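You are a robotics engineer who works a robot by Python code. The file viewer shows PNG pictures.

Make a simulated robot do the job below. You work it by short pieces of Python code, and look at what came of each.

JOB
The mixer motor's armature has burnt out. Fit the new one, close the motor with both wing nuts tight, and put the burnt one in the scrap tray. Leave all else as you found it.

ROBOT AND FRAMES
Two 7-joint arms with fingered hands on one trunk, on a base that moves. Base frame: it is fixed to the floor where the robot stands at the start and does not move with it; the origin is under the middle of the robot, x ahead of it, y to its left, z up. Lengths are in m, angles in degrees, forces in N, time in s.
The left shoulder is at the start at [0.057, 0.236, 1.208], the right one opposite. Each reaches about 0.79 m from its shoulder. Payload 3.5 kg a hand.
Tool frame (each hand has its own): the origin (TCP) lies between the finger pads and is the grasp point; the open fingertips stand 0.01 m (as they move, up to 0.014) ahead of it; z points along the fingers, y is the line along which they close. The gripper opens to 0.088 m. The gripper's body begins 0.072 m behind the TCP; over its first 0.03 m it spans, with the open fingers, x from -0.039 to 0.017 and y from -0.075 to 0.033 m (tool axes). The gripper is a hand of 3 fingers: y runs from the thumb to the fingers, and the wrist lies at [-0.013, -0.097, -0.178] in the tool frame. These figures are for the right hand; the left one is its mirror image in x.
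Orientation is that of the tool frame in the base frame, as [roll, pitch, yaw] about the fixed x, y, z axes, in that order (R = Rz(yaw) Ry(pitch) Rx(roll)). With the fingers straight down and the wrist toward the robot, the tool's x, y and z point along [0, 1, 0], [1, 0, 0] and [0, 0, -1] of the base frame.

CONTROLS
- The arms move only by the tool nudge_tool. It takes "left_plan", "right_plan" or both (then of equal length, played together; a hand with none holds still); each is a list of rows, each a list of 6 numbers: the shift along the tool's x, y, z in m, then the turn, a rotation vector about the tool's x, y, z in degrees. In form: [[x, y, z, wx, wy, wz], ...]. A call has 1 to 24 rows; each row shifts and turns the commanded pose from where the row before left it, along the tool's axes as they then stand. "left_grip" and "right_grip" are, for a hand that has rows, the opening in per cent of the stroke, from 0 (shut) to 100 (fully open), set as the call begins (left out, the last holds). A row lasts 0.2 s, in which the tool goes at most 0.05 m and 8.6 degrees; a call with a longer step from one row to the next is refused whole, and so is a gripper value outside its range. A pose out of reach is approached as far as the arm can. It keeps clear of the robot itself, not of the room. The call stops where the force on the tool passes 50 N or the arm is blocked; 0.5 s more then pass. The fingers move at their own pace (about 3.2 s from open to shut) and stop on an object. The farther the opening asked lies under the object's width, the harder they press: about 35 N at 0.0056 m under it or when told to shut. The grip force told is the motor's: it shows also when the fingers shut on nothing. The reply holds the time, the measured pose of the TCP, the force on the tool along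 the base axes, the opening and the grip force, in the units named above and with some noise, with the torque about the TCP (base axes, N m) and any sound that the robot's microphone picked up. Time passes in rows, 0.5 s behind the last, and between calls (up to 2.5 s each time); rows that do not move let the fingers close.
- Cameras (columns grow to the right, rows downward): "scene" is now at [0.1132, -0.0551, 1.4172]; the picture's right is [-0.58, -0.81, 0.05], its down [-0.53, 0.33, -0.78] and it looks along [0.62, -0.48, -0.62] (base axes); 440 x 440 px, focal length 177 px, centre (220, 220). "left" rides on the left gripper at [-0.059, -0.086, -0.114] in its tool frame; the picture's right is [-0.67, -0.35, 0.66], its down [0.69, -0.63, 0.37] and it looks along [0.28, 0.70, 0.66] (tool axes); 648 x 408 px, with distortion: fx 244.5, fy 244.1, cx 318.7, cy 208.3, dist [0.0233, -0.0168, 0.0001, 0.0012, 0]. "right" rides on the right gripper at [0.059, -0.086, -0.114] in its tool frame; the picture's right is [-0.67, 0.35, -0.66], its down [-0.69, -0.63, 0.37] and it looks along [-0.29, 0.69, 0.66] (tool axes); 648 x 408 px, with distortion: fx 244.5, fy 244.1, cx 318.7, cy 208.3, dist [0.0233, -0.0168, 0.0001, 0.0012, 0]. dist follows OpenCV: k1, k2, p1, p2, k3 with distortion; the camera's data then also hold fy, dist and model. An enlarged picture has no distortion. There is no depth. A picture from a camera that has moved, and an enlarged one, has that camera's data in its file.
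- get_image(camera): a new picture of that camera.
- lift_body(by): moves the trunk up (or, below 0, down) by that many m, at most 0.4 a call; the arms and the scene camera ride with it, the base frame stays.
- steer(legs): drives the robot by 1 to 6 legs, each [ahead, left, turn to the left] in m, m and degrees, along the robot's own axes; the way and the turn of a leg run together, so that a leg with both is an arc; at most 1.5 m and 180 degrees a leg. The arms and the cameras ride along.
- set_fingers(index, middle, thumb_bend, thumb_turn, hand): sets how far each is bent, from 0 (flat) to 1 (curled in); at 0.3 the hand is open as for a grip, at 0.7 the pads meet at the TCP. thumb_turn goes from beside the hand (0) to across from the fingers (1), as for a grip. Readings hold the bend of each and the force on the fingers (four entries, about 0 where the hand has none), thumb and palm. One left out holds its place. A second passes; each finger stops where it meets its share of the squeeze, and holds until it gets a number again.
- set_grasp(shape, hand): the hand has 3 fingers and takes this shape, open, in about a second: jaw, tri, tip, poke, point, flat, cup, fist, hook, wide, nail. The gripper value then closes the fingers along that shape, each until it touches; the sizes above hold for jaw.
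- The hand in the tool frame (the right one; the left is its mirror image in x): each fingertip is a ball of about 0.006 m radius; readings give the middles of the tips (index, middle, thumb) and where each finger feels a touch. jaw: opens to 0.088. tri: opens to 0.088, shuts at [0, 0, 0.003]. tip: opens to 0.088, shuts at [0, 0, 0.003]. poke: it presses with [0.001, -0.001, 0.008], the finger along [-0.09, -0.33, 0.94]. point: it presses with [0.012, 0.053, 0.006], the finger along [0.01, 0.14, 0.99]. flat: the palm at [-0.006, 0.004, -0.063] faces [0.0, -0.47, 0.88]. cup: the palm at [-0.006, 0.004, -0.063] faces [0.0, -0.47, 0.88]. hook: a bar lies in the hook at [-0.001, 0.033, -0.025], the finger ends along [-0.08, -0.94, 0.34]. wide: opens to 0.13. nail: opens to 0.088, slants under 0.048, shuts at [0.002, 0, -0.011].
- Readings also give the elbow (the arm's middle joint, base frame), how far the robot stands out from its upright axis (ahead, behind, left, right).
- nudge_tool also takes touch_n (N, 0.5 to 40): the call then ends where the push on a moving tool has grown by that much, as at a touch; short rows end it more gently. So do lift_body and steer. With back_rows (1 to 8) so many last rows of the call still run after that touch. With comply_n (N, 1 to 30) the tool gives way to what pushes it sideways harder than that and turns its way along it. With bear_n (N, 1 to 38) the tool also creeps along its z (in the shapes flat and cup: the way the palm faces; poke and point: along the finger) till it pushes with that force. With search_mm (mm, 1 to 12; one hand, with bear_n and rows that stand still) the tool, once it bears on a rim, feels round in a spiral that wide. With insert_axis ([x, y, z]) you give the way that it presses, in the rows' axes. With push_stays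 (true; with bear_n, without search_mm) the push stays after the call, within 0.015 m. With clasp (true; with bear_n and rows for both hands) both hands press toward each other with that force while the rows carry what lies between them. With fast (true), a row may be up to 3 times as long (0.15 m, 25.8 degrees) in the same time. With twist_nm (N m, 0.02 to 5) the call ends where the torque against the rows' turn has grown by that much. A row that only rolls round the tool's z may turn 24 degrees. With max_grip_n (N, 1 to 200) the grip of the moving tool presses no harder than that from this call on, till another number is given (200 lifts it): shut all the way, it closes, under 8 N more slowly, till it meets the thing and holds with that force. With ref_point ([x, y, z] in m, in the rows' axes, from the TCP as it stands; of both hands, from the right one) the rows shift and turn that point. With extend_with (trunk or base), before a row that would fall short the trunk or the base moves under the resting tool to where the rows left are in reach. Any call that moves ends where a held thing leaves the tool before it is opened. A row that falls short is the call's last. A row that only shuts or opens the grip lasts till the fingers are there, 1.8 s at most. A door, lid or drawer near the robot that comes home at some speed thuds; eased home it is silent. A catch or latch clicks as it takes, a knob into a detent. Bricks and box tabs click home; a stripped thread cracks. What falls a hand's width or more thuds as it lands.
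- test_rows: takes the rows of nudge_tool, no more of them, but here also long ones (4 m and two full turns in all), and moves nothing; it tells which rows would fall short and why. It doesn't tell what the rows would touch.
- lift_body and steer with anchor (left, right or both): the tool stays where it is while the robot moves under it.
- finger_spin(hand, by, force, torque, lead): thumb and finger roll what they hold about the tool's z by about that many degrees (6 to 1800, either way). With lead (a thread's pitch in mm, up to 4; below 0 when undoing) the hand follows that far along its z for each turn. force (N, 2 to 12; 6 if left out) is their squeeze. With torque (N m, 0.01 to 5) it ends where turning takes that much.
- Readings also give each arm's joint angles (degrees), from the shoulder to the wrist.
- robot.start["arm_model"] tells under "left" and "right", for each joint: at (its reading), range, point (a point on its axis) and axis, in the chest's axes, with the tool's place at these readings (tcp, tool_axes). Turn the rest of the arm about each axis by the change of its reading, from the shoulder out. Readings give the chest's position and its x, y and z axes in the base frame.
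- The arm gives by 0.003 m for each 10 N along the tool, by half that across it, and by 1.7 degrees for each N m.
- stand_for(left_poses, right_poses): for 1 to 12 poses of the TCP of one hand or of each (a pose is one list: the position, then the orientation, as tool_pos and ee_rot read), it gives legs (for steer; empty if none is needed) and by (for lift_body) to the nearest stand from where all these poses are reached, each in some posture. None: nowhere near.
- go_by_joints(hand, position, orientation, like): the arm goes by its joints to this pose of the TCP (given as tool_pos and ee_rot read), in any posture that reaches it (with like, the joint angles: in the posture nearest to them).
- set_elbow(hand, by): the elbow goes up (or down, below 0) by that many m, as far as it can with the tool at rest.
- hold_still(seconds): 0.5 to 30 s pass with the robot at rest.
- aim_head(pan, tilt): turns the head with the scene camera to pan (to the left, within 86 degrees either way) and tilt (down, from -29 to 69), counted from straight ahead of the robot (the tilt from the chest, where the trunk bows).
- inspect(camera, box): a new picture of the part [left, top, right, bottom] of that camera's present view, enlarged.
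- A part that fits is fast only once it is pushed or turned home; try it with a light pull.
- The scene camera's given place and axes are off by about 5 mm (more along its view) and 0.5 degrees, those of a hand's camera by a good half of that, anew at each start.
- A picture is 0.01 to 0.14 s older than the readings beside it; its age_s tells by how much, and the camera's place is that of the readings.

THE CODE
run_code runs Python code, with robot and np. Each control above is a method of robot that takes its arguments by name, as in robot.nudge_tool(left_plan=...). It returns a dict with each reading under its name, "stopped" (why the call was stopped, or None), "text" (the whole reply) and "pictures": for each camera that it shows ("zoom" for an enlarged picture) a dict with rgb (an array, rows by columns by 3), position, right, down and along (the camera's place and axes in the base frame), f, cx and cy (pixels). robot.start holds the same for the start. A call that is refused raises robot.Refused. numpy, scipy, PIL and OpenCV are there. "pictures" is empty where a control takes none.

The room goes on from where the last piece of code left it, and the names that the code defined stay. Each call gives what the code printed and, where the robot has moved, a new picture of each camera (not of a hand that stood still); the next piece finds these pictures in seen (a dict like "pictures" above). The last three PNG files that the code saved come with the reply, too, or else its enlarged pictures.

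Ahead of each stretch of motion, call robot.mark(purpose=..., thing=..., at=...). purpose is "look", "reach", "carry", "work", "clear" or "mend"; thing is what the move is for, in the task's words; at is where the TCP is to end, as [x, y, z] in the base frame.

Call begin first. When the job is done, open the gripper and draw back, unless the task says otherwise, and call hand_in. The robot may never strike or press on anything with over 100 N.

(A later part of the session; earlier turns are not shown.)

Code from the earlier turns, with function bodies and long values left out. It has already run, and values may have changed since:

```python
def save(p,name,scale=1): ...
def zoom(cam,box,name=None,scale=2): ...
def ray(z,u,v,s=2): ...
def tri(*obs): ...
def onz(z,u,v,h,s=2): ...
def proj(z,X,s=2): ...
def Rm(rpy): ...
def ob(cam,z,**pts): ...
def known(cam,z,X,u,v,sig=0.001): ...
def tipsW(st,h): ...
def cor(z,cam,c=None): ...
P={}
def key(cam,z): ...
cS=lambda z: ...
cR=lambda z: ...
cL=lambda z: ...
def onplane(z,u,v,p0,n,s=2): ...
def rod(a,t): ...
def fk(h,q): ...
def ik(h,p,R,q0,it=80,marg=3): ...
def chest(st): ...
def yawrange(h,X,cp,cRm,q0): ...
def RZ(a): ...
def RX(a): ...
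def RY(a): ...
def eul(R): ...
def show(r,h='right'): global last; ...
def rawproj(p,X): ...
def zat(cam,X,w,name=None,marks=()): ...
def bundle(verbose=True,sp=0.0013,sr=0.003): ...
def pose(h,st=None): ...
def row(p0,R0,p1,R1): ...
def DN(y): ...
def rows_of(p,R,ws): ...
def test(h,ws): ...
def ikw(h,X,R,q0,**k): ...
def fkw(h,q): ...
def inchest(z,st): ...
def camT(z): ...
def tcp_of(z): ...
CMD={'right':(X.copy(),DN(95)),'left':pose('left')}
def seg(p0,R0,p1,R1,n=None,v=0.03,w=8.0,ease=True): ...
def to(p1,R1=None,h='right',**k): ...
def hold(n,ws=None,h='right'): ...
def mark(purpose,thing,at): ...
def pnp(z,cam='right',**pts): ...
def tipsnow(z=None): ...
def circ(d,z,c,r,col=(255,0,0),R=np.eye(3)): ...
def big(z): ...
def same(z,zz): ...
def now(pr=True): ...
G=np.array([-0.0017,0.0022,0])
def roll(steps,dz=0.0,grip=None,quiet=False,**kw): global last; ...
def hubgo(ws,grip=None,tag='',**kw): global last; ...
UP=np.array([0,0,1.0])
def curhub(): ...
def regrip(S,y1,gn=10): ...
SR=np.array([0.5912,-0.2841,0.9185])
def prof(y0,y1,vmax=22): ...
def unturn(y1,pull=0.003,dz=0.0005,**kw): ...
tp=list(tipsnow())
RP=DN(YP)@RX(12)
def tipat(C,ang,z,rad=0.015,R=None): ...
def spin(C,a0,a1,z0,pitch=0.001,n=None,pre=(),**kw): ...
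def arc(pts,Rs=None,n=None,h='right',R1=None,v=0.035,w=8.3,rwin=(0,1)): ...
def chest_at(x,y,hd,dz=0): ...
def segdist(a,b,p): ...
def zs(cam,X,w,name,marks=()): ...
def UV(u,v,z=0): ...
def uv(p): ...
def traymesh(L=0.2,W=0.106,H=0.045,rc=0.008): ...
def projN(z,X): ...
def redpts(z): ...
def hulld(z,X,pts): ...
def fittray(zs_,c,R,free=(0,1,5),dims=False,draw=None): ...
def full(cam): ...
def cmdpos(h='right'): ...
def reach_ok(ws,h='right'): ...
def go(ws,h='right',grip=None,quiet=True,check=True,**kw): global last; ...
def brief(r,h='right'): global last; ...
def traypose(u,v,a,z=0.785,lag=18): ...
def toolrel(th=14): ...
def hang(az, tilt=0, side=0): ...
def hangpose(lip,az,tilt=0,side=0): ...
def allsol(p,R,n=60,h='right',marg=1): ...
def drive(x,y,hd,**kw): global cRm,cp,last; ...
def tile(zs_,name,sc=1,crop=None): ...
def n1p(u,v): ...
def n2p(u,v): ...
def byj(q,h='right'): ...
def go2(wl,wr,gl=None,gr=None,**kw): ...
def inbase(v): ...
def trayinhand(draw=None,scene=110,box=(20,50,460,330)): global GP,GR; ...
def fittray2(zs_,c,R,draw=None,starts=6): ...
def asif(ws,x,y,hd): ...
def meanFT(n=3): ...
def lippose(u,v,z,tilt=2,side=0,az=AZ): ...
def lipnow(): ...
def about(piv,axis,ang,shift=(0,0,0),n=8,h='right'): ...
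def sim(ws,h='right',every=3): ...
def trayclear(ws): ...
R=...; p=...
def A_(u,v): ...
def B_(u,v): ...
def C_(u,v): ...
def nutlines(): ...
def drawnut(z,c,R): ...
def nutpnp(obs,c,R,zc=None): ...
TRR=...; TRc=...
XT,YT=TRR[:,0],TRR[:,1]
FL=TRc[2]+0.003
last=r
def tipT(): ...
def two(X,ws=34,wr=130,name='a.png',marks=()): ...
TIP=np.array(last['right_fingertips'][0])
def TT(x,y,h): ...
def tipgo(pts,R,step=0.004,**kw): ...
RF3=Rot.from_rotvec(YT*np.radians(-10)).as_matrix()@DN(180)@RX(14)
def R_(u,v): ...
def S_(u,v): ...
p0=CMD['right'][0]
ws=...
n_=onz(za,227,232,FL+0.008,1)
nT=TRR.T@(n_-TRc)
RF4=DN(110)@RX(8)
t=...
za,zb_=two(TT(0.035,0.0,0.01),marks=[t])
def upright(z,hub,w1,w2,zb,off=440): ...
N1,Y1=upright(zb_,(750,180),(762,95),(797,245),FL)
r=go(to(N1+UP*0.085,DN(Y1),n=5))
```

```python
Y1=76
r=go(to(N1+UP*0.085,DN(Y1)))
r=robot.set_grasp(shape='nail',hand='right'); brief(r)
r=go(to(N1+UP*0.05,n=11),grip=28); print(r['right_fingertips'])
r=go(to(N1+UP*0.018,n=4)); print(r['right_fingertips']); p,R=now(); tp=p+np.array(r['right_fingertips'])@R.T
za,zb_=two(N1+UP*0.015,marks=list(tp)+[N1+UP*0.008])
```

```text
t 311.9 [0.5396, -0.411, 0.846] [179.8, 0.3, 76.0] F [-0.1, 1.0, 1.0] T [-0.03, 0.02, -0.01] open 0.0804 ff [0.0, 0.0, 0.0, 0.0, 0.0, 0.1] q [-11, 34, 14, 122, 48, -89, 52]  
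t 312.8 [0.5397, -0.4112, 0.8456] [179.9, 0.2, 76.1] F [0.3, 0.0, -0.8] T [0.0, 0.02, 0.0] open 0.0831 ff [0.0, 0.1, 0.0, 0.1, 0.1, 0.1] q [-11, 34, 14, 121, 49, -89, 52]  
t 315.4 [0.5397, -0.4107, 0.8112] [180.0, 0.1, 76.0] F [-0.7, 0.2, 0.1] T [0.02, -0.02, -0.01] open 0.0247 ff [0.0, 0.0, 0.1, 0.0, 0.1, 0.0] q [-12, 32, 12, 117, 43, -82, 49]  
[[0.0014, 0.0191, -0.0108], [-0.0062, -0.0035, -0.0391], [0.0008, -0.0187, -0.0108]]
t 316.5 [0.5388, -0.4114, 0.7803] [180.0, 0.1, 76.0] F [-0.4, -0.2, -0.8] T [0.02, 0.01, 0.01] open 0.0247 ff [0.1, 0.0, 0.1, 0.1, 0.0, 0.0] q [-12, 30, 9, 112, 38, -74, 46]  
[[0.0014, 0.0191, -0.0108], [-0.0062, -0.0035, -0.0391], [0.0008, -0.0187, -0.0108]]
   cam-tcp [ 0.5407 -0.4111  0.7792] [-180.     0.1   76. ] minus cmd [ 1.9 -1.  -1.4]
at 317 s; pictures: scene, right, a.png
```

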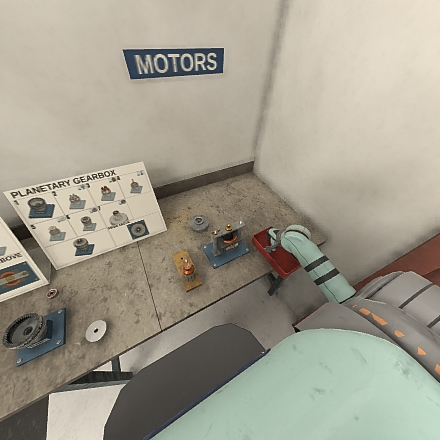

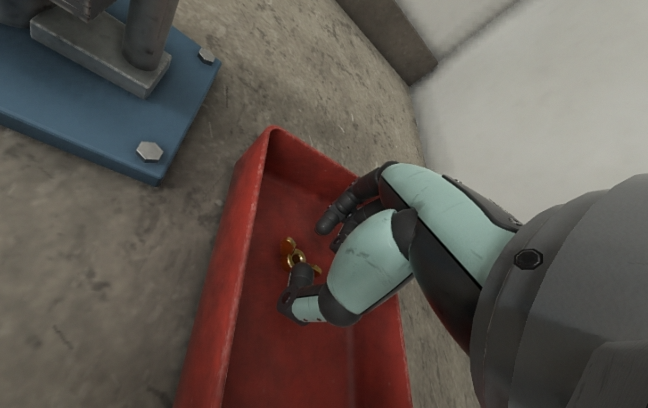

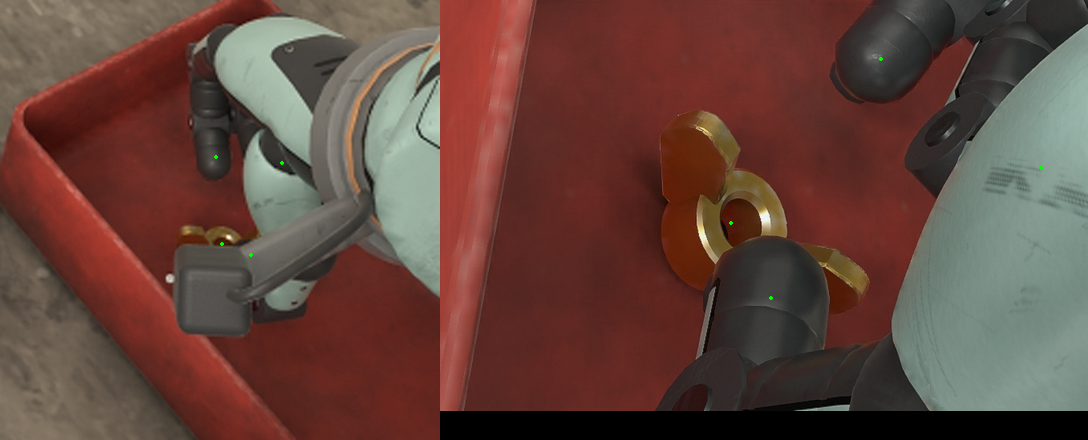

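```python
print(tri((zb_,742-440,217,1),(za,224,240,1)))
N1,Y1=upright(zb_,(742,217),(714,127),(856,268),FL)
PINCH=np.array([0.0012,0,-0.0108]); WP=0.0117
Rn=DN(Y1); off=np.array([0.0019,-0.001,-0.0014])
pw=N1-Rn[:,0]*WP+UP*0.0135-Rn@PINCH-off
r=go(arc([np.r_[pw[:2],pw[2]+0.008],pw],R1=Rn,v=0.006),grip=14); p,R=now(); tp=p+np.array(r['right_fingertips'])@R.T
print('tips in nut frame',[(RZ(Y1).T@(x-N1)*1000).round(1) for x in tp[[0,2]]])
za,zb_=two(N1+UP*0.012,marks=list(tp)+[N1+UP*0.008])
```

```text
(array([ 0.5373, -0.4084,  0.7759]), [0.1, 0.1])
nut [ 0.5402 -0.4115  0.7626] wing mid [ 0.5386 -0.4096  0.7828] yaw 73.6
t 318.0 [0.5351, -0.4242, 0.7654] [-180.0, 0.2, 73.5] F [0.4, 0.5, -0.3] T [0.0, 0.01, -0.06] open 0.0104 ff [0.0, 0.0, 0.0, 0.1, 0.1, 0.1] q [-12, 30, 10, 109, 36, -72, 46]  
   cam-tcp [ 0.5356 -0.4226  0.7644] [-179.9    0.2   73.5] minus cmd [ 0.9  0.3 -2.3]
tips in nut frame [array([ -9.7, -10.8,  13. ]), array([-9.3, 11.9, 13.8])]
at 318 s; pictures: scene, right, a.png
```

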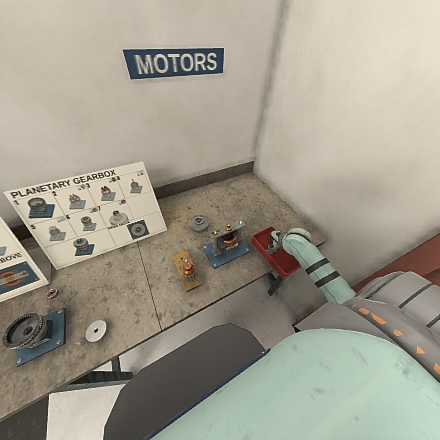

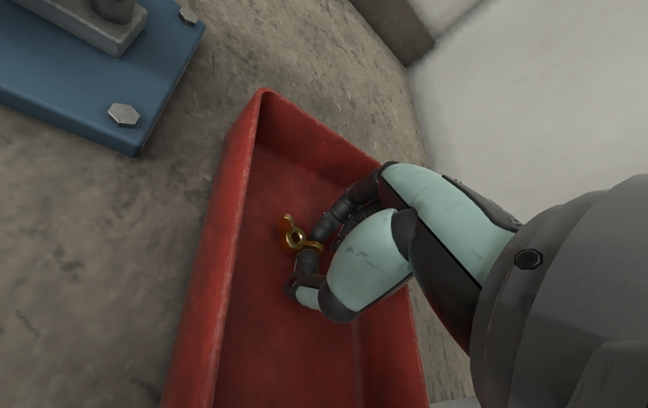

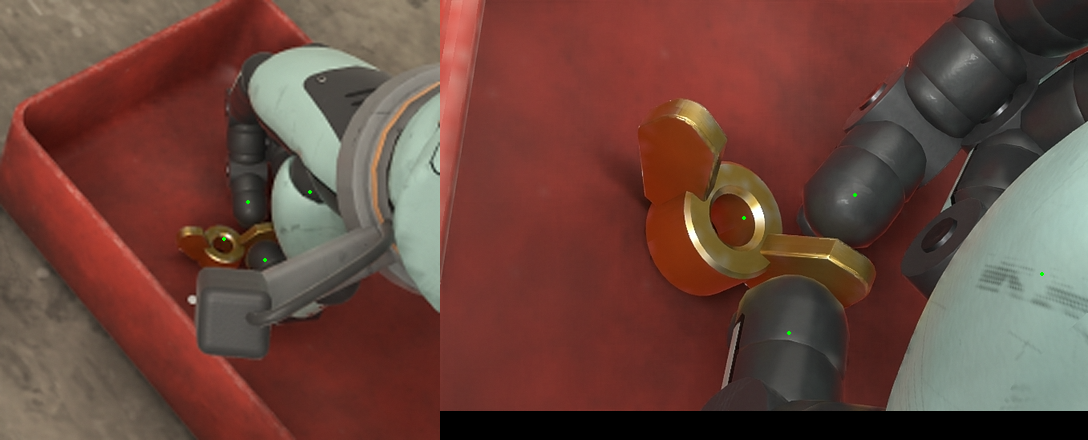

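```python
pw=pw-Rn[:,0]*0.0015+UP*0.0005
r=go([(pw,Rn)]*4,grip=0,max_grip_n=6); print(r['right_fingertips'],r['right_grip_force'])
NB=[255,190,355,280]
im0=zoom('right',NB)
r=go([(pw+UP*0.004*i,Rn) for i in range(1,4)]); im1=zoom('right',NB)
r=robot.hold_still(seconds=6); brief(r); print(r['right_fingertips']); im2=zoom('right',NB)
tile([im0,im1,im2],'a.png',crop=380)
```

```text
t 319.3 [0.5343, -0.4253, 0.7643] [-180.0, 0.2, 73.5] F [0.3, -0.21, 0.42] T [-0.02, 0.02, 0.0] open 0.0002 ff [4.0, 0.0, 0.0, 0.1, 4.0, 0.1] q [-13, 30, 10, 109, 36, -72, 46] [[0.0028, 0.0008, -0.0102], None, [0.003, -0.0019, -0.0114]] 
[[0.0046, 0.0049, -0.0105], [-0.0071, -0.003, -0.0428], [0.0023, -0.0068, -0.0124]] 5.9
t 320.4 [0.5345, -0.4249, 0.7784] [-180.0, 0.2, 73.5] F [-0.1, 0.2, -0.6] T [0.02, 0.0, 0.0] open 0.0007 ff [4.7, 0.0, 0.1, 0.1, 4.7, 0.0] q [-13, 30, 11, 111, 38, -74, 47] [[0.0019, 0.001, -0.0101], None, [0.0021, -0.002, -0.0104]] 
t 326.4 [0.5346, -0.4244, 0.7784] [-180.0, 0.2, 73.5] F [-0.06, -0.04, -0.11] T [0.02, 0.0, 0.01] open 0.0 ff [5.3, 0.0, 0.0, 0.0, 5.1, 0.0] q [-13, 30, 11, 111, 38, -74, 47] [[0.0018, 0.0011, -0.0091], None, [0.0021, -0.003, -0.0097]] 
[[0.0029, 0.0052, -0.011], [-0.0069, -0.0019, -0.0489], [0.0023, -0.0068, -0.0124]]
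at 326 s; pictures: scene, right, a.png
```

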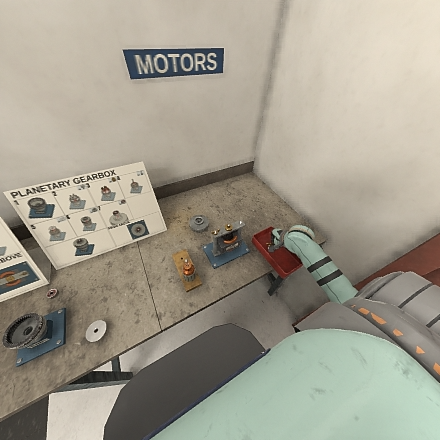

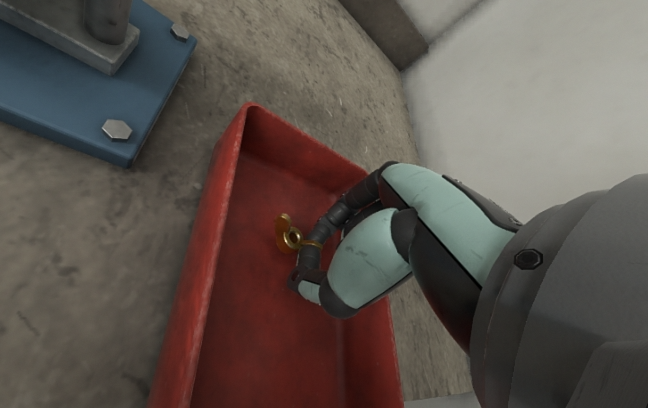

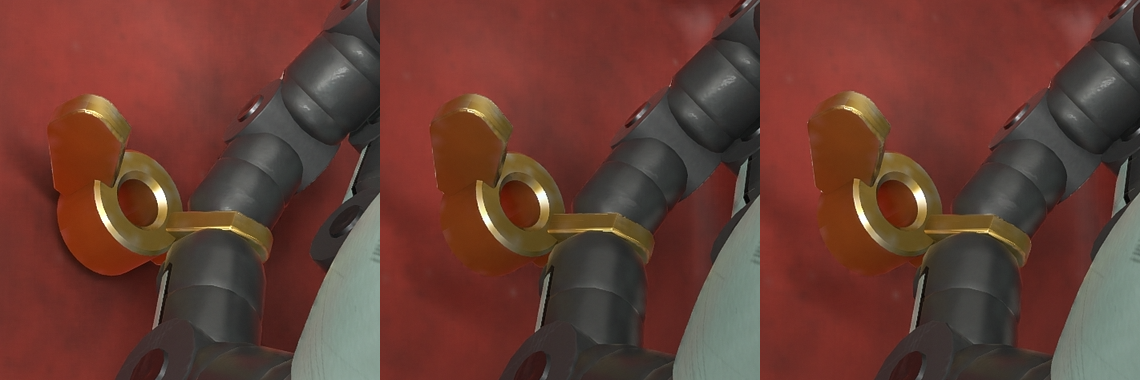

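```python
a=full('scene'); b=full('right'); c=zoom('right',NB)
tile([a],'a.png',2); tile([b,c],'b.png')
print(last['text']); print(CMD['right'], pw, N1); print(P)
```

```text
time_s: 326.4
left_tool_pos: [0.3835, 0.5959, 1.0113]
left_ee_rot: [160.2, 0.2, 94.9]
left_force: [0.4, 0.5, 0.7]
left_mean force: [-0.02, -0.06, -0.08]
left_torque: [0.01, 0.01, -0.03]
left_opening: 0.0878
left_grip_force: 0.1
left_shape: jaw
left_bend: [0.3, 0.3, 0.3, 0.97]
left_finger forces: [0.0, 0.1, 0.1, 0.0, 0.1, 0.0]
left_fingertips: [[-0.0053, 0.0495, 0.0023], [0.0089, 0.0504, 0.003], [0.0004, -0.05, 0.0005]]
left_joint angles: [-31.6, 63.1, 42.4, 103.7, 106.6, -52.7, -9.6]
left_elbow: [-0.0217, 0.4615, 1.1095]
right_tool_pos: [0.5346, -0.4244, 0.7784]
right_ee_rot: [-180.0, 0.2, 73.5]
right_force: [-0.3, -0.5, -0.2]
right_mean force: [-0.06, -0.04, -0.11]
right_torque: [0.02, 0.0, 0.01]
right_opening: 0.0
right_grip_force: 6.0
right_shape: nail
right_bend: [0.76, 1.0, 0.52, 1.0]
right_finger forces: [5.3, 0.0, 0.0, 0.0, 5.1, 0.0]
right_fingertips: [[0.0029, 0.0052, -0.011], [-0.0069, -0.0019, -0.0489], [0.0023, -0.0068, -0.0124]]
right_touch: [[0.0018, 0.0011, -0.0091], -, [0.0021, -0.003, -0.0097]]
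right_joint angles: [-12.7, 30.3, 10.9, 111.4, 38.1, -74.3, 46.7]
right_elbow: [0.1487, -0.426, 0.9458]
trunk travel left (down, up): [-0.276, 0.178]
robot x, y, heading: [0.1225, -0.0344, 8.4]
stands out: [0.412, 0.26, 0.656, 0.482]
chest position: [0.1157, -0.0318, 1.2003]
chest axes: [[0.9855, 0.1464, -0.0855], [-0.1469, 0.9891, -0.0006], [0.0844, 0.0132, 0.9963]]
head pan, tilt: [-28.1, 45.1]
(array([ 0.5342, -0.4243,  0.7792]), array([[ 0.283 ,  0.9591,  0.    ],
       [ 0.9591, -0.283 , -0.    ],
       [ 0.    ,  0.    , -1.    ]])) [ 0.5342 -0.4243  0.7672] [ 0.5402 -0.4115  0.7626]
{'boltBL': array([ 0.6165, -0.1508,  0.7759]), 'boltFL': array([ 0.5281, -0.1643,  0.7745]), 'boltFR': array([ 0.5503, -0.3126,  0.7749]), 'cFL': array([ 0.5605, -0.1718,  0.9063]), 'cFR': array([ 0.5798, -0.296 ,  0.906 ]), 'hole': array([ 0.5918, -0.0487,  0.7784]), 'lBL': array([ 0.851 , -0.1475,  0.7711]), 'lBR': array([ 0.8622, -0.227 ,  0.7712]), 'lTL': array([ 0.8517, -0.1476,  0.7949]), 'lTR': array([ 0.8623, -0.2267,  0.7952]), 'newtop': array([ 0.5031, -0.0623,  0.9156]), 'shaft': array([ 0.5835, -0.2317,  0.9268]), 'stFL': array([ 0.5418, -0.1928,  0.8581]), 'stFR': array([ 0.5553, -0.2813,  0.858 ]), 'studL': array([ 0.5757, -0.1803,  0.9211]), 'studR': array([ 0.5913, -0.2831,  0.9207]), 'trBL': array([ 0.9436, -0.0753,  0.8049]), 'trBR': array([ 0.9695, -0.2675,  0.8074]), 'trFL': array([ 0.8462, -0.0903,  0.8046]), 'trFR': array([ 0.8758, -0.2828,  0.8037]), 'wBL': array([ 0.6212, -0.0147,  0.7785]), 'wBR': array([ 0.6303, -0.073 ,  0.778 ]), 'wFL': array([ 0.4637, -0.0383,  0.7784]), 'wFR': array([ 0.4729, -0.0967,  0.7779]), 'cBL': array([ 0.5868, -0.1677,  0.9071]), 'cBR': array([ 0.6074, -0.2917,  0.9059])}
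at 326 s; pictures: a.png, b.png
```

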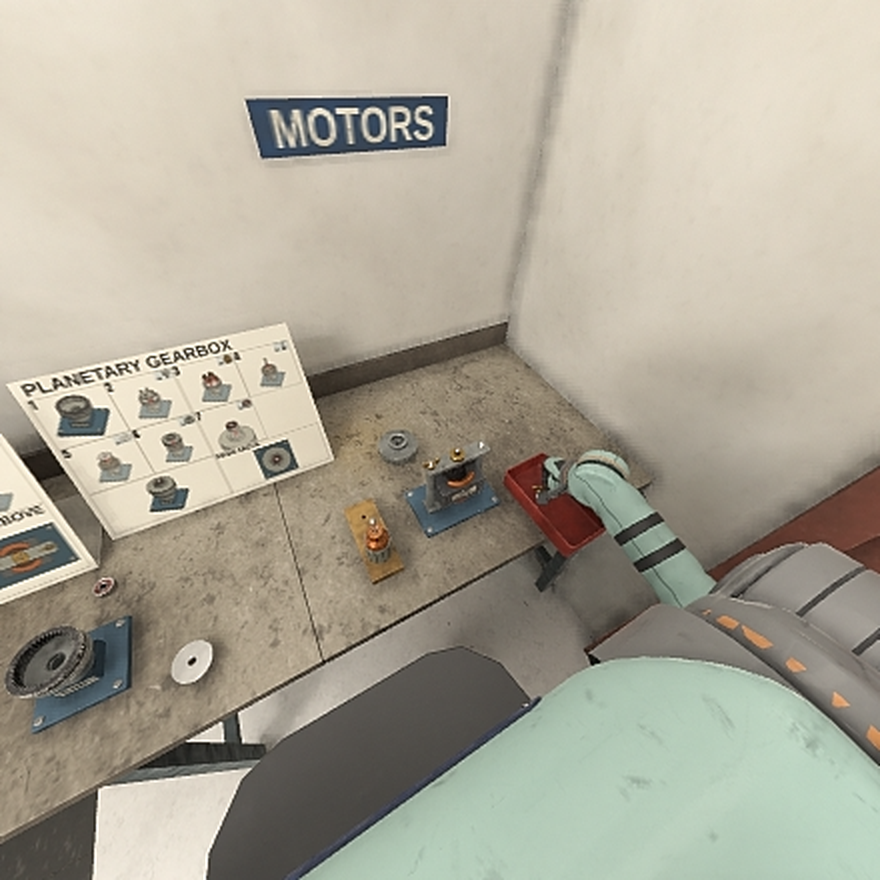

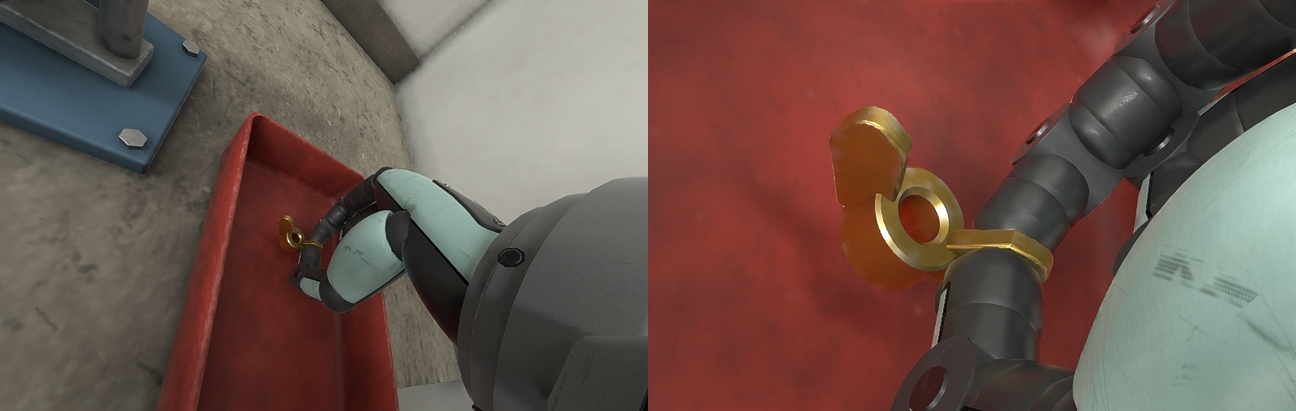

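```python
mark('carry','first wing nut',pw)
r=go([(pw+UP*0.006,Rn),(pw+UP*0.002,Rn),(pw+UP*0.0003,Rn),(pw+UP*0.0003,Rn)])
now()
z1=zoom('right',NB)
SL=np.array([0.5756,-0.1814,0.9187])
print(SR,G)
```

```text
t 327.3 [0.5343, -0.425, 0.7671] [-180.0, 0.2, 73.5] F [-0.5, 0.3, -1.2] T [-0.01, -0.04, 0.03] open 0.0 ff [5.3, 0.0, 0.0, 0.1, 5.2, 0.0] q [-13, 30, 10, 110, 36, -72, 46] [[0.0022, 0.0014, -0.0085], None, [0.0019, -0.0022, -0.0099]] 
   cam-tcp [ 0.5361 -0.4244  0.7644] [-180.     0.2   73.6] minus cmd [ 1.9 -0.  -3.1]
[ 0.5912 -0.2841  0.9185] [-0.0017  0.0022  0.    ]
at 327 s; pictures: scene, right, 635_zoom.png
```

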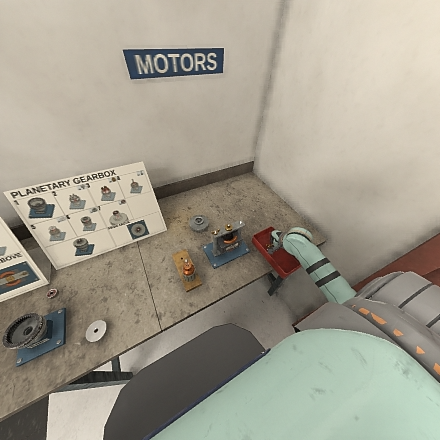

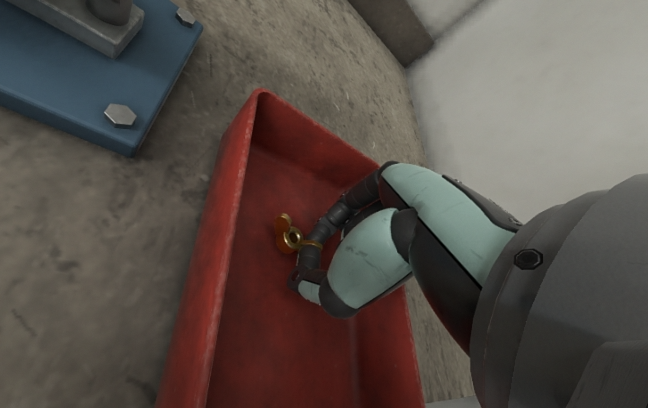

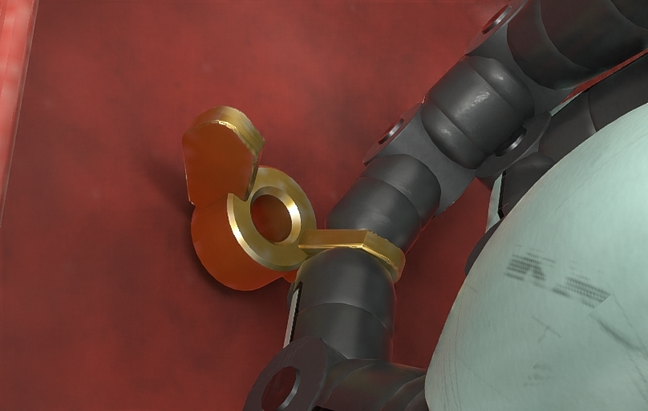

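```python
mark('clear','first wing nut',pw+UP*0.04)
p0=CMD['right'][0]
r=go(hold(4)+[(p0+UP*0.004,Rn),(p0+UP*0.016,Rn),(p0+UP*0.04,Rn)],grip=24)
zN1=cor(zat('right',N1+UP*0.01,90),'right')
Rj=DN(95)
mark('reach','second wing nut',SL-Rj@G)
pa=SL-Rj@G+UP*0.04
r=go(arc([(0.545,-0.40,0.93),(0.562,-0.30,0.985),pa],R1=Rj,v=0.04))
r=robot.set_grasp(shape='jaw',hand='right'); brief(r)
now()
zs=two(P['studL']-UP*0.005,marks=[P['studL']])
tile([zN1],'b.png')
```

```text
t 330.1 [0.5333, -0.424, 0.8065] [179.9, 0.1, 73.5] F [-0.3, -0.7, -0.4] T [-0.02, 0.06, 0.02] open 0.0206 ff [0.0, 0.0, 0.0, 0.1, 0.0, 0.0] q [-13, 32, 13, 116, 42, -80, 49]  
t 333.7 [0.5752, -0.1804, 0.9582] [-180.0, -0.1, 94.7] F [0.1, 0.4, 0.1] T [-0.01, 0.02, 0.0] open 0.0206 ff [0.0, 0.0, 0.1, 0.0, 0.0, 0.0] q [25, 38, -18, 132, 70, -129, 91]  
t 334.6 [0.5755, -0.1809, 0.9578] [-180.0, -0.1, 94.7] F [-0.1, -0.6, 0.2] T [-0.03, 0.04, 0.0] open 0.0824 ff [0.0, 0.0, 0.0, 0.0, 0.0, 0.1] q [25, 38, -18, 132, 70, -128, 91]  
   cam-tcp [ 0.5749 -0.1808  0.9562] [-179.9    0.    94.6] minus cmd [ 1.6 -0.9 -2.5]
at 335 s; pictures: scene, right, a.png, b.png
```

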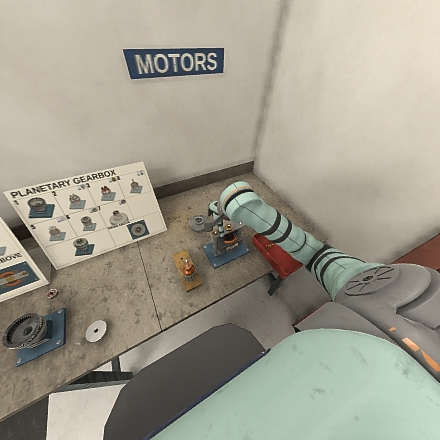

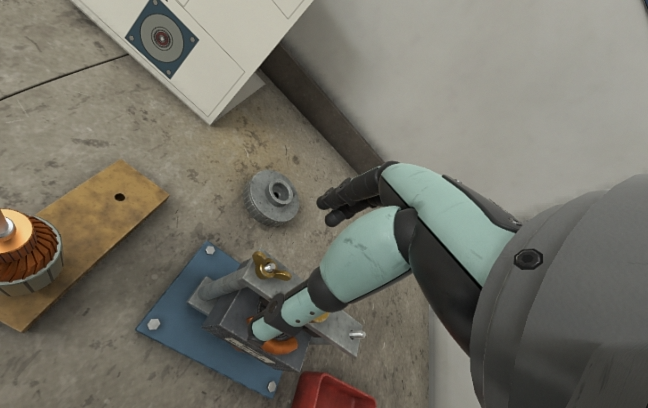

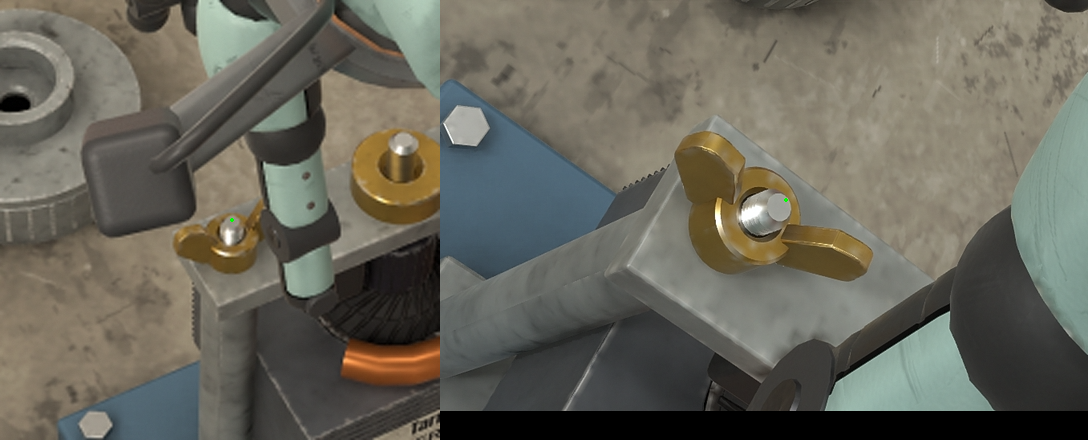

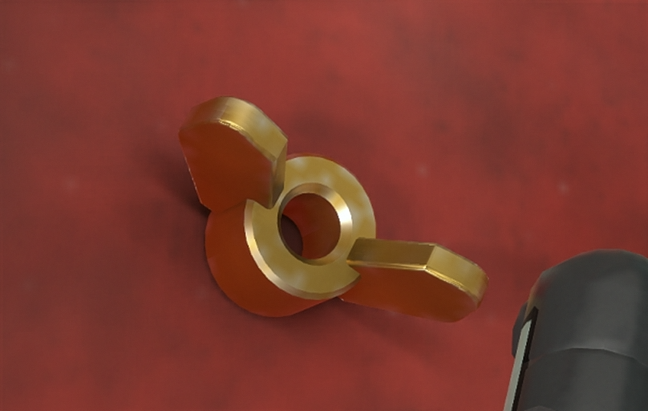

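```python
N1,yN1=upright(zN1,(312,223),(226,110),(432,256),FL,off=0)
print(tri((zs[0],232,223,1),(zs[1],779-440,207,1)), onz(zs[1],779-440,207,0.921,1))
print(upright(zs[1],(761,215),(710,139),(838,238),0.906))
am=robot.start['arm_model']['right']; print({k:(v if k!='joints' else None) for k,v in am.items()} if isinstance(am,dict) else am)
cp,cRm=chest(last)
sim([(SL-DN(y)@G,DN(y)) for y in range(95,290,10)],every=2)
```

```text
nut [ 0.5391 -0.411   0.7626] wing mid [ 0.5377 -0.4064  0.7828] yaw 79.7
(array([ 0.5718, -0.1789,  0.9253]), [0.1, 0.1]) [ 0.5742 -0.1801  0.921 ]
nut [ 0.5752 -0.1809  0.906 ] wing mid [ 0.5727 -0.1765  0.9262] yaw 97.7
(array([ 0.5752, -0.1809,  0.906 ]), np.float64(97.69405302463848))
{'at': [11.56, 146.83, -35.49, 137.65, 65.75, -7.93, 74.14], 'range': [[-66.0, 170.0], [-23.0, 147.0], [-147.0, 147.0], [2.0, 144.0], [-164.0, 164.0], [-164.0, 164.0], [-172.0, 172.0]], 'point': [[0.0372, -0.1716, 0.0012], [0.0412, -0.2389, 0.0017], [0.0294, -0.2886, 0.0762], [0.0277, -0.417, 0.2458], [0.1076, -0.4267, 0.1936], [0.2425, -0.4047, 0.0554], [0.2794, -0.4047, 0.0146]], 'axis': [[-0.0008, -0.955, 0.2966], [-0.9793, -0.0593, -0.1936], [-0.1298, -0.5499, 0.8251], [0.4419, 0.7128, 0.5446], [0.6939, 0.1131, -0.7111], [0.9531, -0.2364, 0.189], [0.6716, -0.0008, -0.7409]], 'slides': [False, False, False, False, False, False, False], 'tcp': [0.3551, -0.3922, -0.113], 'tool_axes': [[0.0, 1.0, -0.001], [0.9959, 0.0001, 0.0904], [0.0904, -0.001, -0.9959]]}
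    1 True [  20.   42.  -20.  128.   61. -107.   72.] [ 0.26 -0.47  0.99]
    3 True [ 20.  49. -19. 125.  71. -90.  46.] [ 0.25 -0.5   1.01]
    5 True [ 22.  53. -19. 119.  85. -83.  20.] [ 0.26 -0.51  1.03]
    7 True [ 26.  54. -21. 112. 102. -84.  -5.] [ 0.28 -0.52  1.04]
    9 True [ 32.  54. -25. 103. 118. -93. -23.] [ 0.3  -0.51  1.05]
    11 True [  40.   52.  -30.   95.  131. -105.  -37.] [ 0.33 -0.49  1.06]
    13 True [  47.   51.  -38.   88.  141. -118.  -48.] [ 0.36 -0.48  1.08]
    15 True [  56.   50.  -48.   83.  150. -128.  -59.] [ 0.39 -0.46  1.1 ]
    17 True [  64.   49.  -61.   80.  156. -134.  -72.] [ 0.41 -0.45  1.13]
    19 True [  72.   47.  -73.   80.  158. -137.  -86.] [ 0.43 -0.43  1.15]
at 335 s; pictures: none, as the robot has not moved
```

```python
SL=np.array([0.5745,-0.1805,0.9192])
S0,y0=curhub()
ws=[(S0+(SL-S0)*t,96) for t in (0.08,0.22,0.4,0.58,0.74,0.87,0.96,1.0,1.0)]
r=hubgo(ws,grip=26,tag='down')
p,R=now(); print('hub true',p+R@G)
if not r['stopped'] and max(r['right_finger forces'])<3 and np.linalg.norm((p+R@G)[:2]-[0.5752,-0.1807])<0.002:
    r=hubgo([(SL,96)]*3,grip=0,max_grip_n=20,tag='shut'); print(r.get('right_touch'),r['right_fingertips'])
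zs=two(P['studL']-UP*0.005)
```

```text
down t 336.5 hub [ 0.5756 -0.1812  0.9187] yaw 96.2 F [-0.1, -0.9, 0.6] Tz 0.03 open 0.0231 ff [0.1, 0.0, 0.1, 0.0, 0.0, 0.0] 
   cam-tcp [ 0.5739 -0.1789  0.9165] [-179.8    0.    96.1] minus cmd [ 1.8  0.1 -2.7]
hub true [ 0.5763 -0.1803  0.9165]
shut t 338.4 hub [ 0.5754 -0.182   0.9175] yaw 96.2 F [-0.67, 0.59, 0.18] Tz 0.01 open 0.0058 ff [12.1, 8.4, 0.1, 0.1, 17.0, 0.1] 
[[0.0027, 0.0069, 0.0031], [-0.0064, 0.006, 0.0049], [0.0003, -0.0055, 0.0021]] [[0.005, 0.0087, 0.003], [-0.0086, 0.0092, 0.0026], [0.0, -0.0088, 0.0027]]
at 338 s; pictures: scene, right, a.png
```

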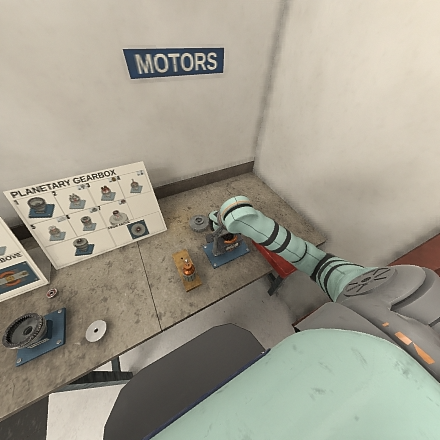

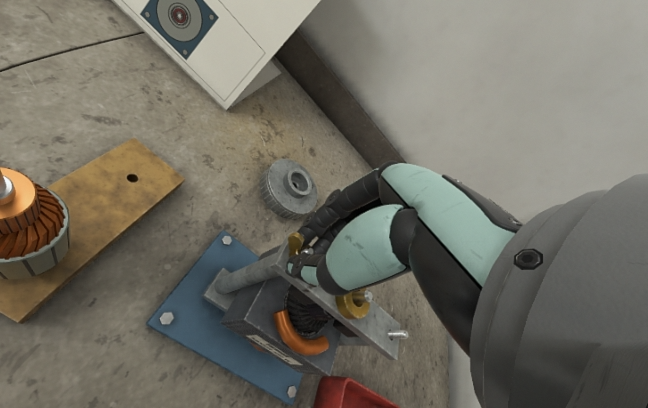

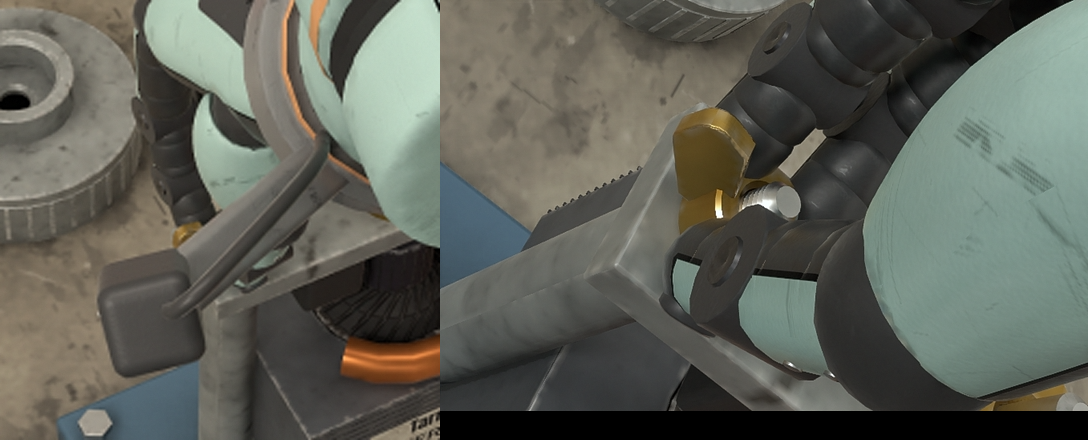

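```python
mark('work','second wing nut',SL-DN(170)@G)
ims=[]
r=hubgo([(SL,96+3*i) for i in range(1,11)],tag='turn',twist_nm=0.15); print(r.get('right_touch'),r['right_fingertips'])
zs=two(P['studL']-UP*0.005)
```

```text
turn t 340.9 hub [ 0.575  -0.183   0.9173] yaw 126.0 F [-2.4, -0.5, 0.5] Tz -0.01 open 0.0058 ff [12.3, 8.4, 0.0, 0.1, 18.6, 0.0] 
[[0.0051, 0.0076, 0.0031], [-0.0078, 0.0058, 0.0048], [0.0014, -0.0031, 0.0017]] [[0.0064, 0.0095, 0.0034], [-0.0102, 0.0082, 0.0018], [0.002, -0.0069, 0.0022]]
at 341 s; pictures: scene, right, a.png
```

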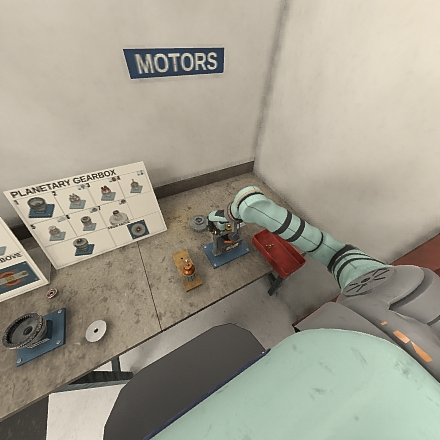

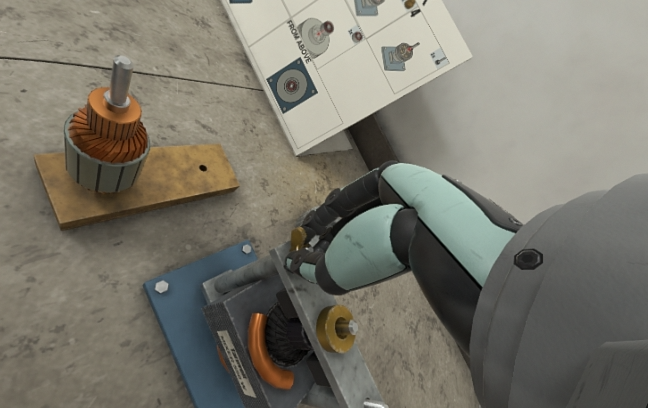

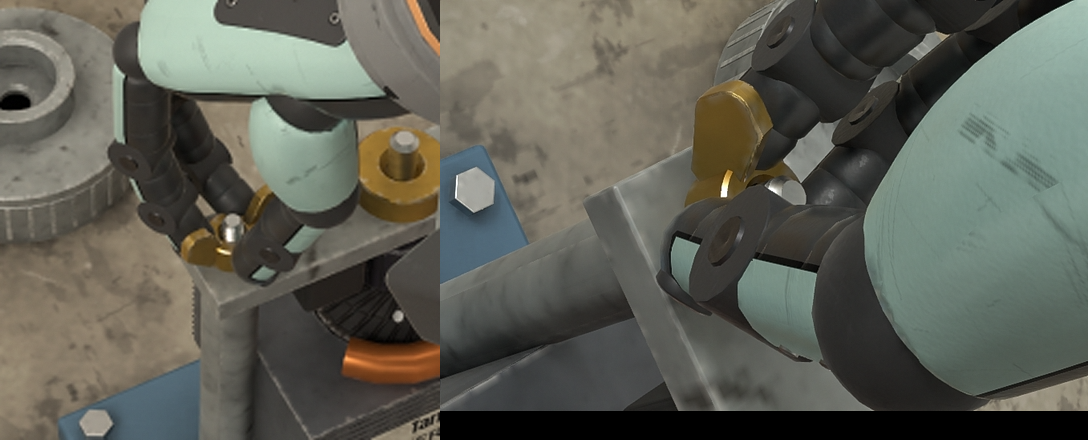

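```python
RPL=DN(118)@RX(12)
CL=np.array([0.5742,-0.1805])
print(TIP)
S0,y0=curhub()
pe=tipat(CL,25,0.947,R=RPL)
mark('reach','second wing nut',tipat(CL,25,0.922,R=RPL)[0])
p0,R0=CMD['right']
ws=[(p0,R0),(p0,R0),(p0+UP*0.006,R0),(p0+UP*0.018,R0)]+seg(p0+UP*0.018,R0,pe[0],pe[1],n=5)
sim(ws+[tipat(CL,a,0.922,R=RPL) for a in range(25,385,60)],every=2)
r=go(ws,grip=28)
r=robot.set_grasp(shape='point',hand='right'); brief(r); print(r['right_fingertips'])
p,R=now()
zs=two(P['studL']-UP*0.005,marks=[p+R@np.array(r['right_fingertips'][0])])
```

```text
[ 0.0118  0.0538 -0.0003]
    1 True [ 19.  47. -17. 125.  71. -92.  44.] [ 0.25 -0.5   1.  ]
    3 True [ 22.  49. -17. 126.  75. -94.  47.] [ 0.26 -0.5   1.02]
    5 True [ 24.  54. -19. 128.  80. -99.  56.] [ 0.27 -0.51  1.04]
    7 True [  28.   59.  -22.  128.   88. -104.   65.] [ 0.28 -0.53  1.07]
    9 True [  27.   60.  -25.  127.   85. -102.   65.] [ 0.27 -0.53  1.06]
    11 True [  26.   62.  -26.  133.   84. -101.   69.] [ 0.26 -0.54  1.07]
    13 True [ 23.  66. -23. 130.  85. -96.  63.] [ 0.25 -0.55  1.08]
    14 True [ 26.  64. -25. 128.  85. -96.  63.] [ 0.26 -0.54  1.08]
t 344.0 [0.5478, -0.2111, 0.9561] [-168.0, 0.3, 118.1] F [0.1, 0.1, -0.8] T [-0.01, -0.01, 0.0] open 0.0252 ff [0.0, 0.1, 0.0, 0.0, 0.1, 0.0] q [28, 57, -19, 129, 91, -111, 68]  
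t 345.6 [0.548, -0.2111, 0.9562] [-168.0, 0.3, 118.1] F [0.6, 0.2, -0.4] T [-0.06, 0.03, -0.02] open 0.0 ff [0.0, 0.1, 0.0, 0.0, 0.0, 0.0] q [28, 57, -19, 129, 91, -111, 68]  
[[0.0124, 0.0544, -0.0008], [-0.0077, -0.0064, -0.046], [0.0145, 0.029, -0.0226]]
   cam-tcp [ 0.5484 -0.2101  0.9557] [-168.     0.2  118.2] minus cmd [ 1.5 -0.7 -2.2]
at 346 s; pictures: scene, right, a.png
```

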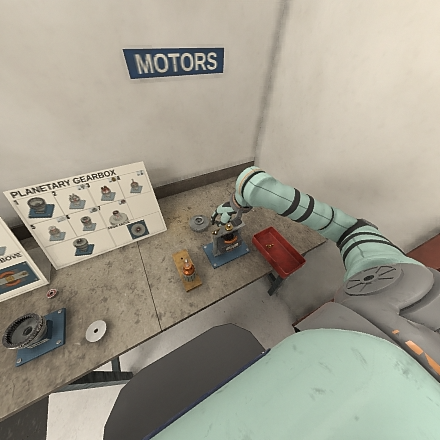

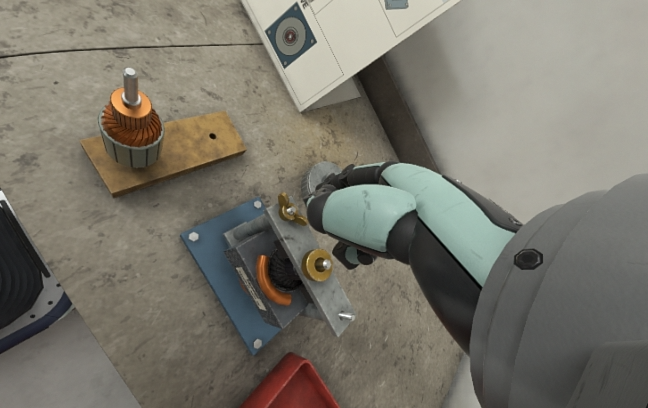

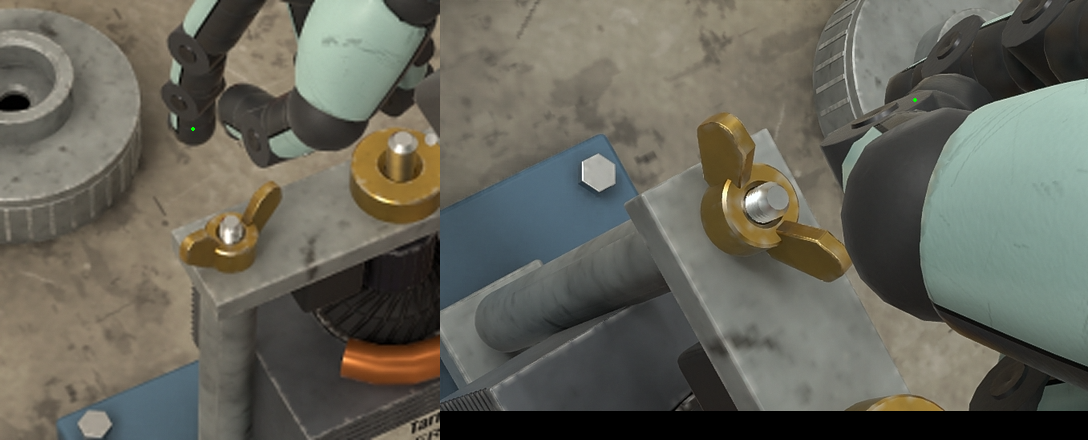

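```python
print(upright(zs[1],(760,210),(727,120),(826,240),0.906))
TIP=np.array([0.0124,0.0544,-0.0008])
CL=np.array([0.5738,-0.1806])
mark('work','second wing nut',tipat(CL,1665,0.9265,R=RPL)[0])
RP0=RP; RP=RPL
z=spin(CL,25,385,0.922,pre=[tipat(CL,25,0.938),tipat(CL,25,0.927),tipat(CL,25,0.922)])
p,R=now(); t=p+R@np.array(last['right_fingertips'][0]); print('tip',t,(t[:2]-[0.5752,-0.1807])*1000)
zs=two(P['studL']-UP*0.005)
```

```text
nut [ 0.5755 -0.1804  0.906 ] wing mid [ 0.573  -0.1775  0.9262] yaw 111.4
(array([ 0.5755, -0.1804,  0.906 ]), np.float64(111.41517764901714))
t 348.7 [0.548, -0.2122, 0.933] [-167.9, 0.3, 117.9] F [-0.3, -3.6, 0.3] T [0.0, 0.0, -0.12] open 0.0806 ff [4.1, 0.0, 0.0, 0.0, 0.0, 0.1] q [24, 54, -20, 128, 86, -109, 65] [[0.0115, 0.0481, -0.0029], None, None] 
348.7 None [-0.3, -3.6, 0.3] [4.1, 0.0, 0.0, 0.0, 0.0, 0.1] [[0.0115, 0.0481, -0.0029], None, None] []
   cam-tcp [ 0.5485 -0.2105  0.9303] [-168.     0.2  117.7] minus cmd [ 2.4 -0.2 -3.2]
tip [ 0.5853 -0.1829  0.9189] [10.0695 -2.1524]
at 349 s; pictures: scene, right, a.png
```

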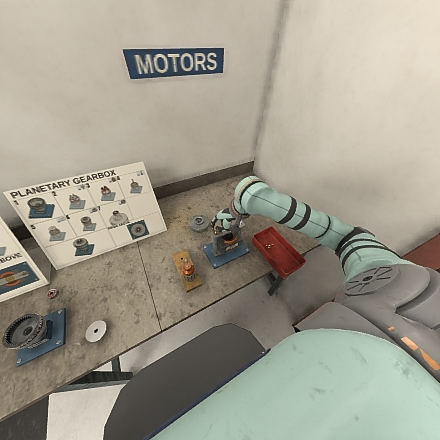

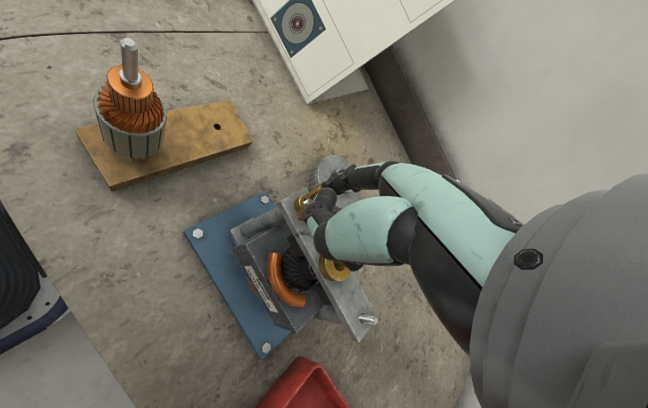

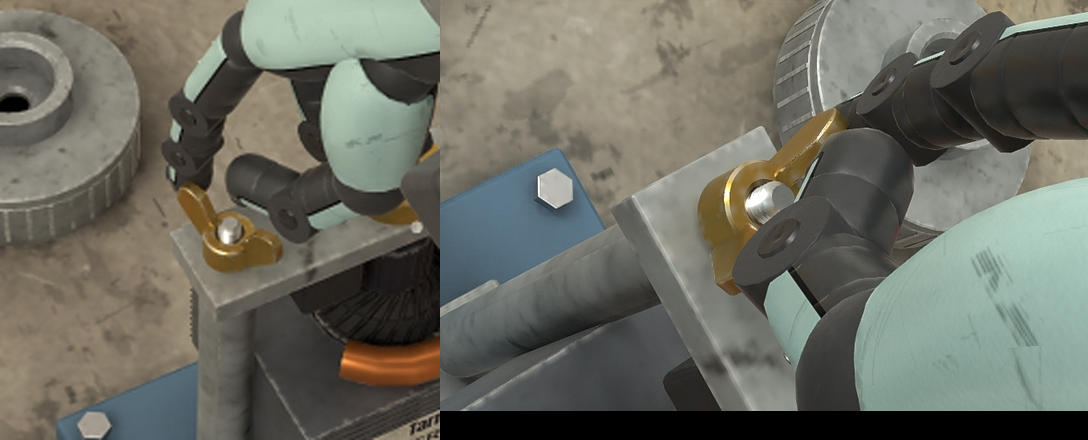

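```python
print(last['right_fingertips'],last['right_bend'])
tc=p+R@np.array(last['right_touch'][0]); print('touch',tc,(tc[:2]-[0.5752,-0.1807])*1000)
zs=two(P['studL']-UP*0.005,ws=24,wr=110,marks=[t,tc])
```

```text
[[0.0074, 0.0468, 0.0017], [-0.008, -0.0066, -0.0496], [0.0151, 0.0257, -0.0232]] [0.34, 1.0, 0.98, 0.87]
touch [ 0.5853 -0.1782  0.9231] [10.1284  2.5273]
at 349 s; pictures: a.png
```

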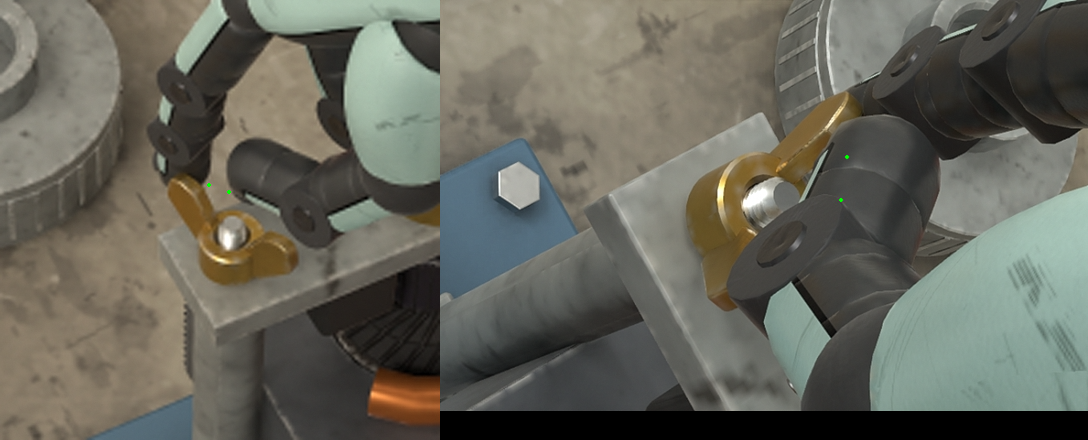

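```python
g=robot.get_image(camera='right'); print(g['text'][:1500])
r=robot.hold_still(seconds=0.5); brief(r); print(r['right_fingertips'],r['right_bend'])
p,R=now(); t=p+R@np.array(last['right_fingertips'][0]); print('tip',t,(t[:2]-[0.5752,-0.1807])*1000)
zs=two(P['studL']-UP*0.005,ws=24,wr=110,marks=[t,p+R@TIP,p+R@np.array(last['right_fingertips'][2])])
```

```text
taken
t 349.8 [0.5476, -0.2102, 0.9331] [-168.0, 0.2, 118.0] F [1.42, -0.12, -0.14] T [0.0, -0.03, -0.03] open 0.0003 ff [0.9, 0.1, 0.0, 0.0, 0.0, 0.0] q [24, 54, -20, 128, 86, -109, 65] [[0.0151, 0.0542, -0.003], None, None] 
[[0.0157, 0.0599, -0.0025], [-0.008, -0.0066, -0.0496], [0.0151, 0.0257, -0.0232]] [0.22, 1.0, 0.98, 0.87]
   cam-tcp [ 0.5474 -0.2097  0.9303] [-167.9    0.3  118.1] minus cmd [ 1.3  0.6 -3.2]
tip [ 0.5922 -0.1681  0.9201] [16.9927 12.6109]
at 350 s; pictures: scene, a.png
```

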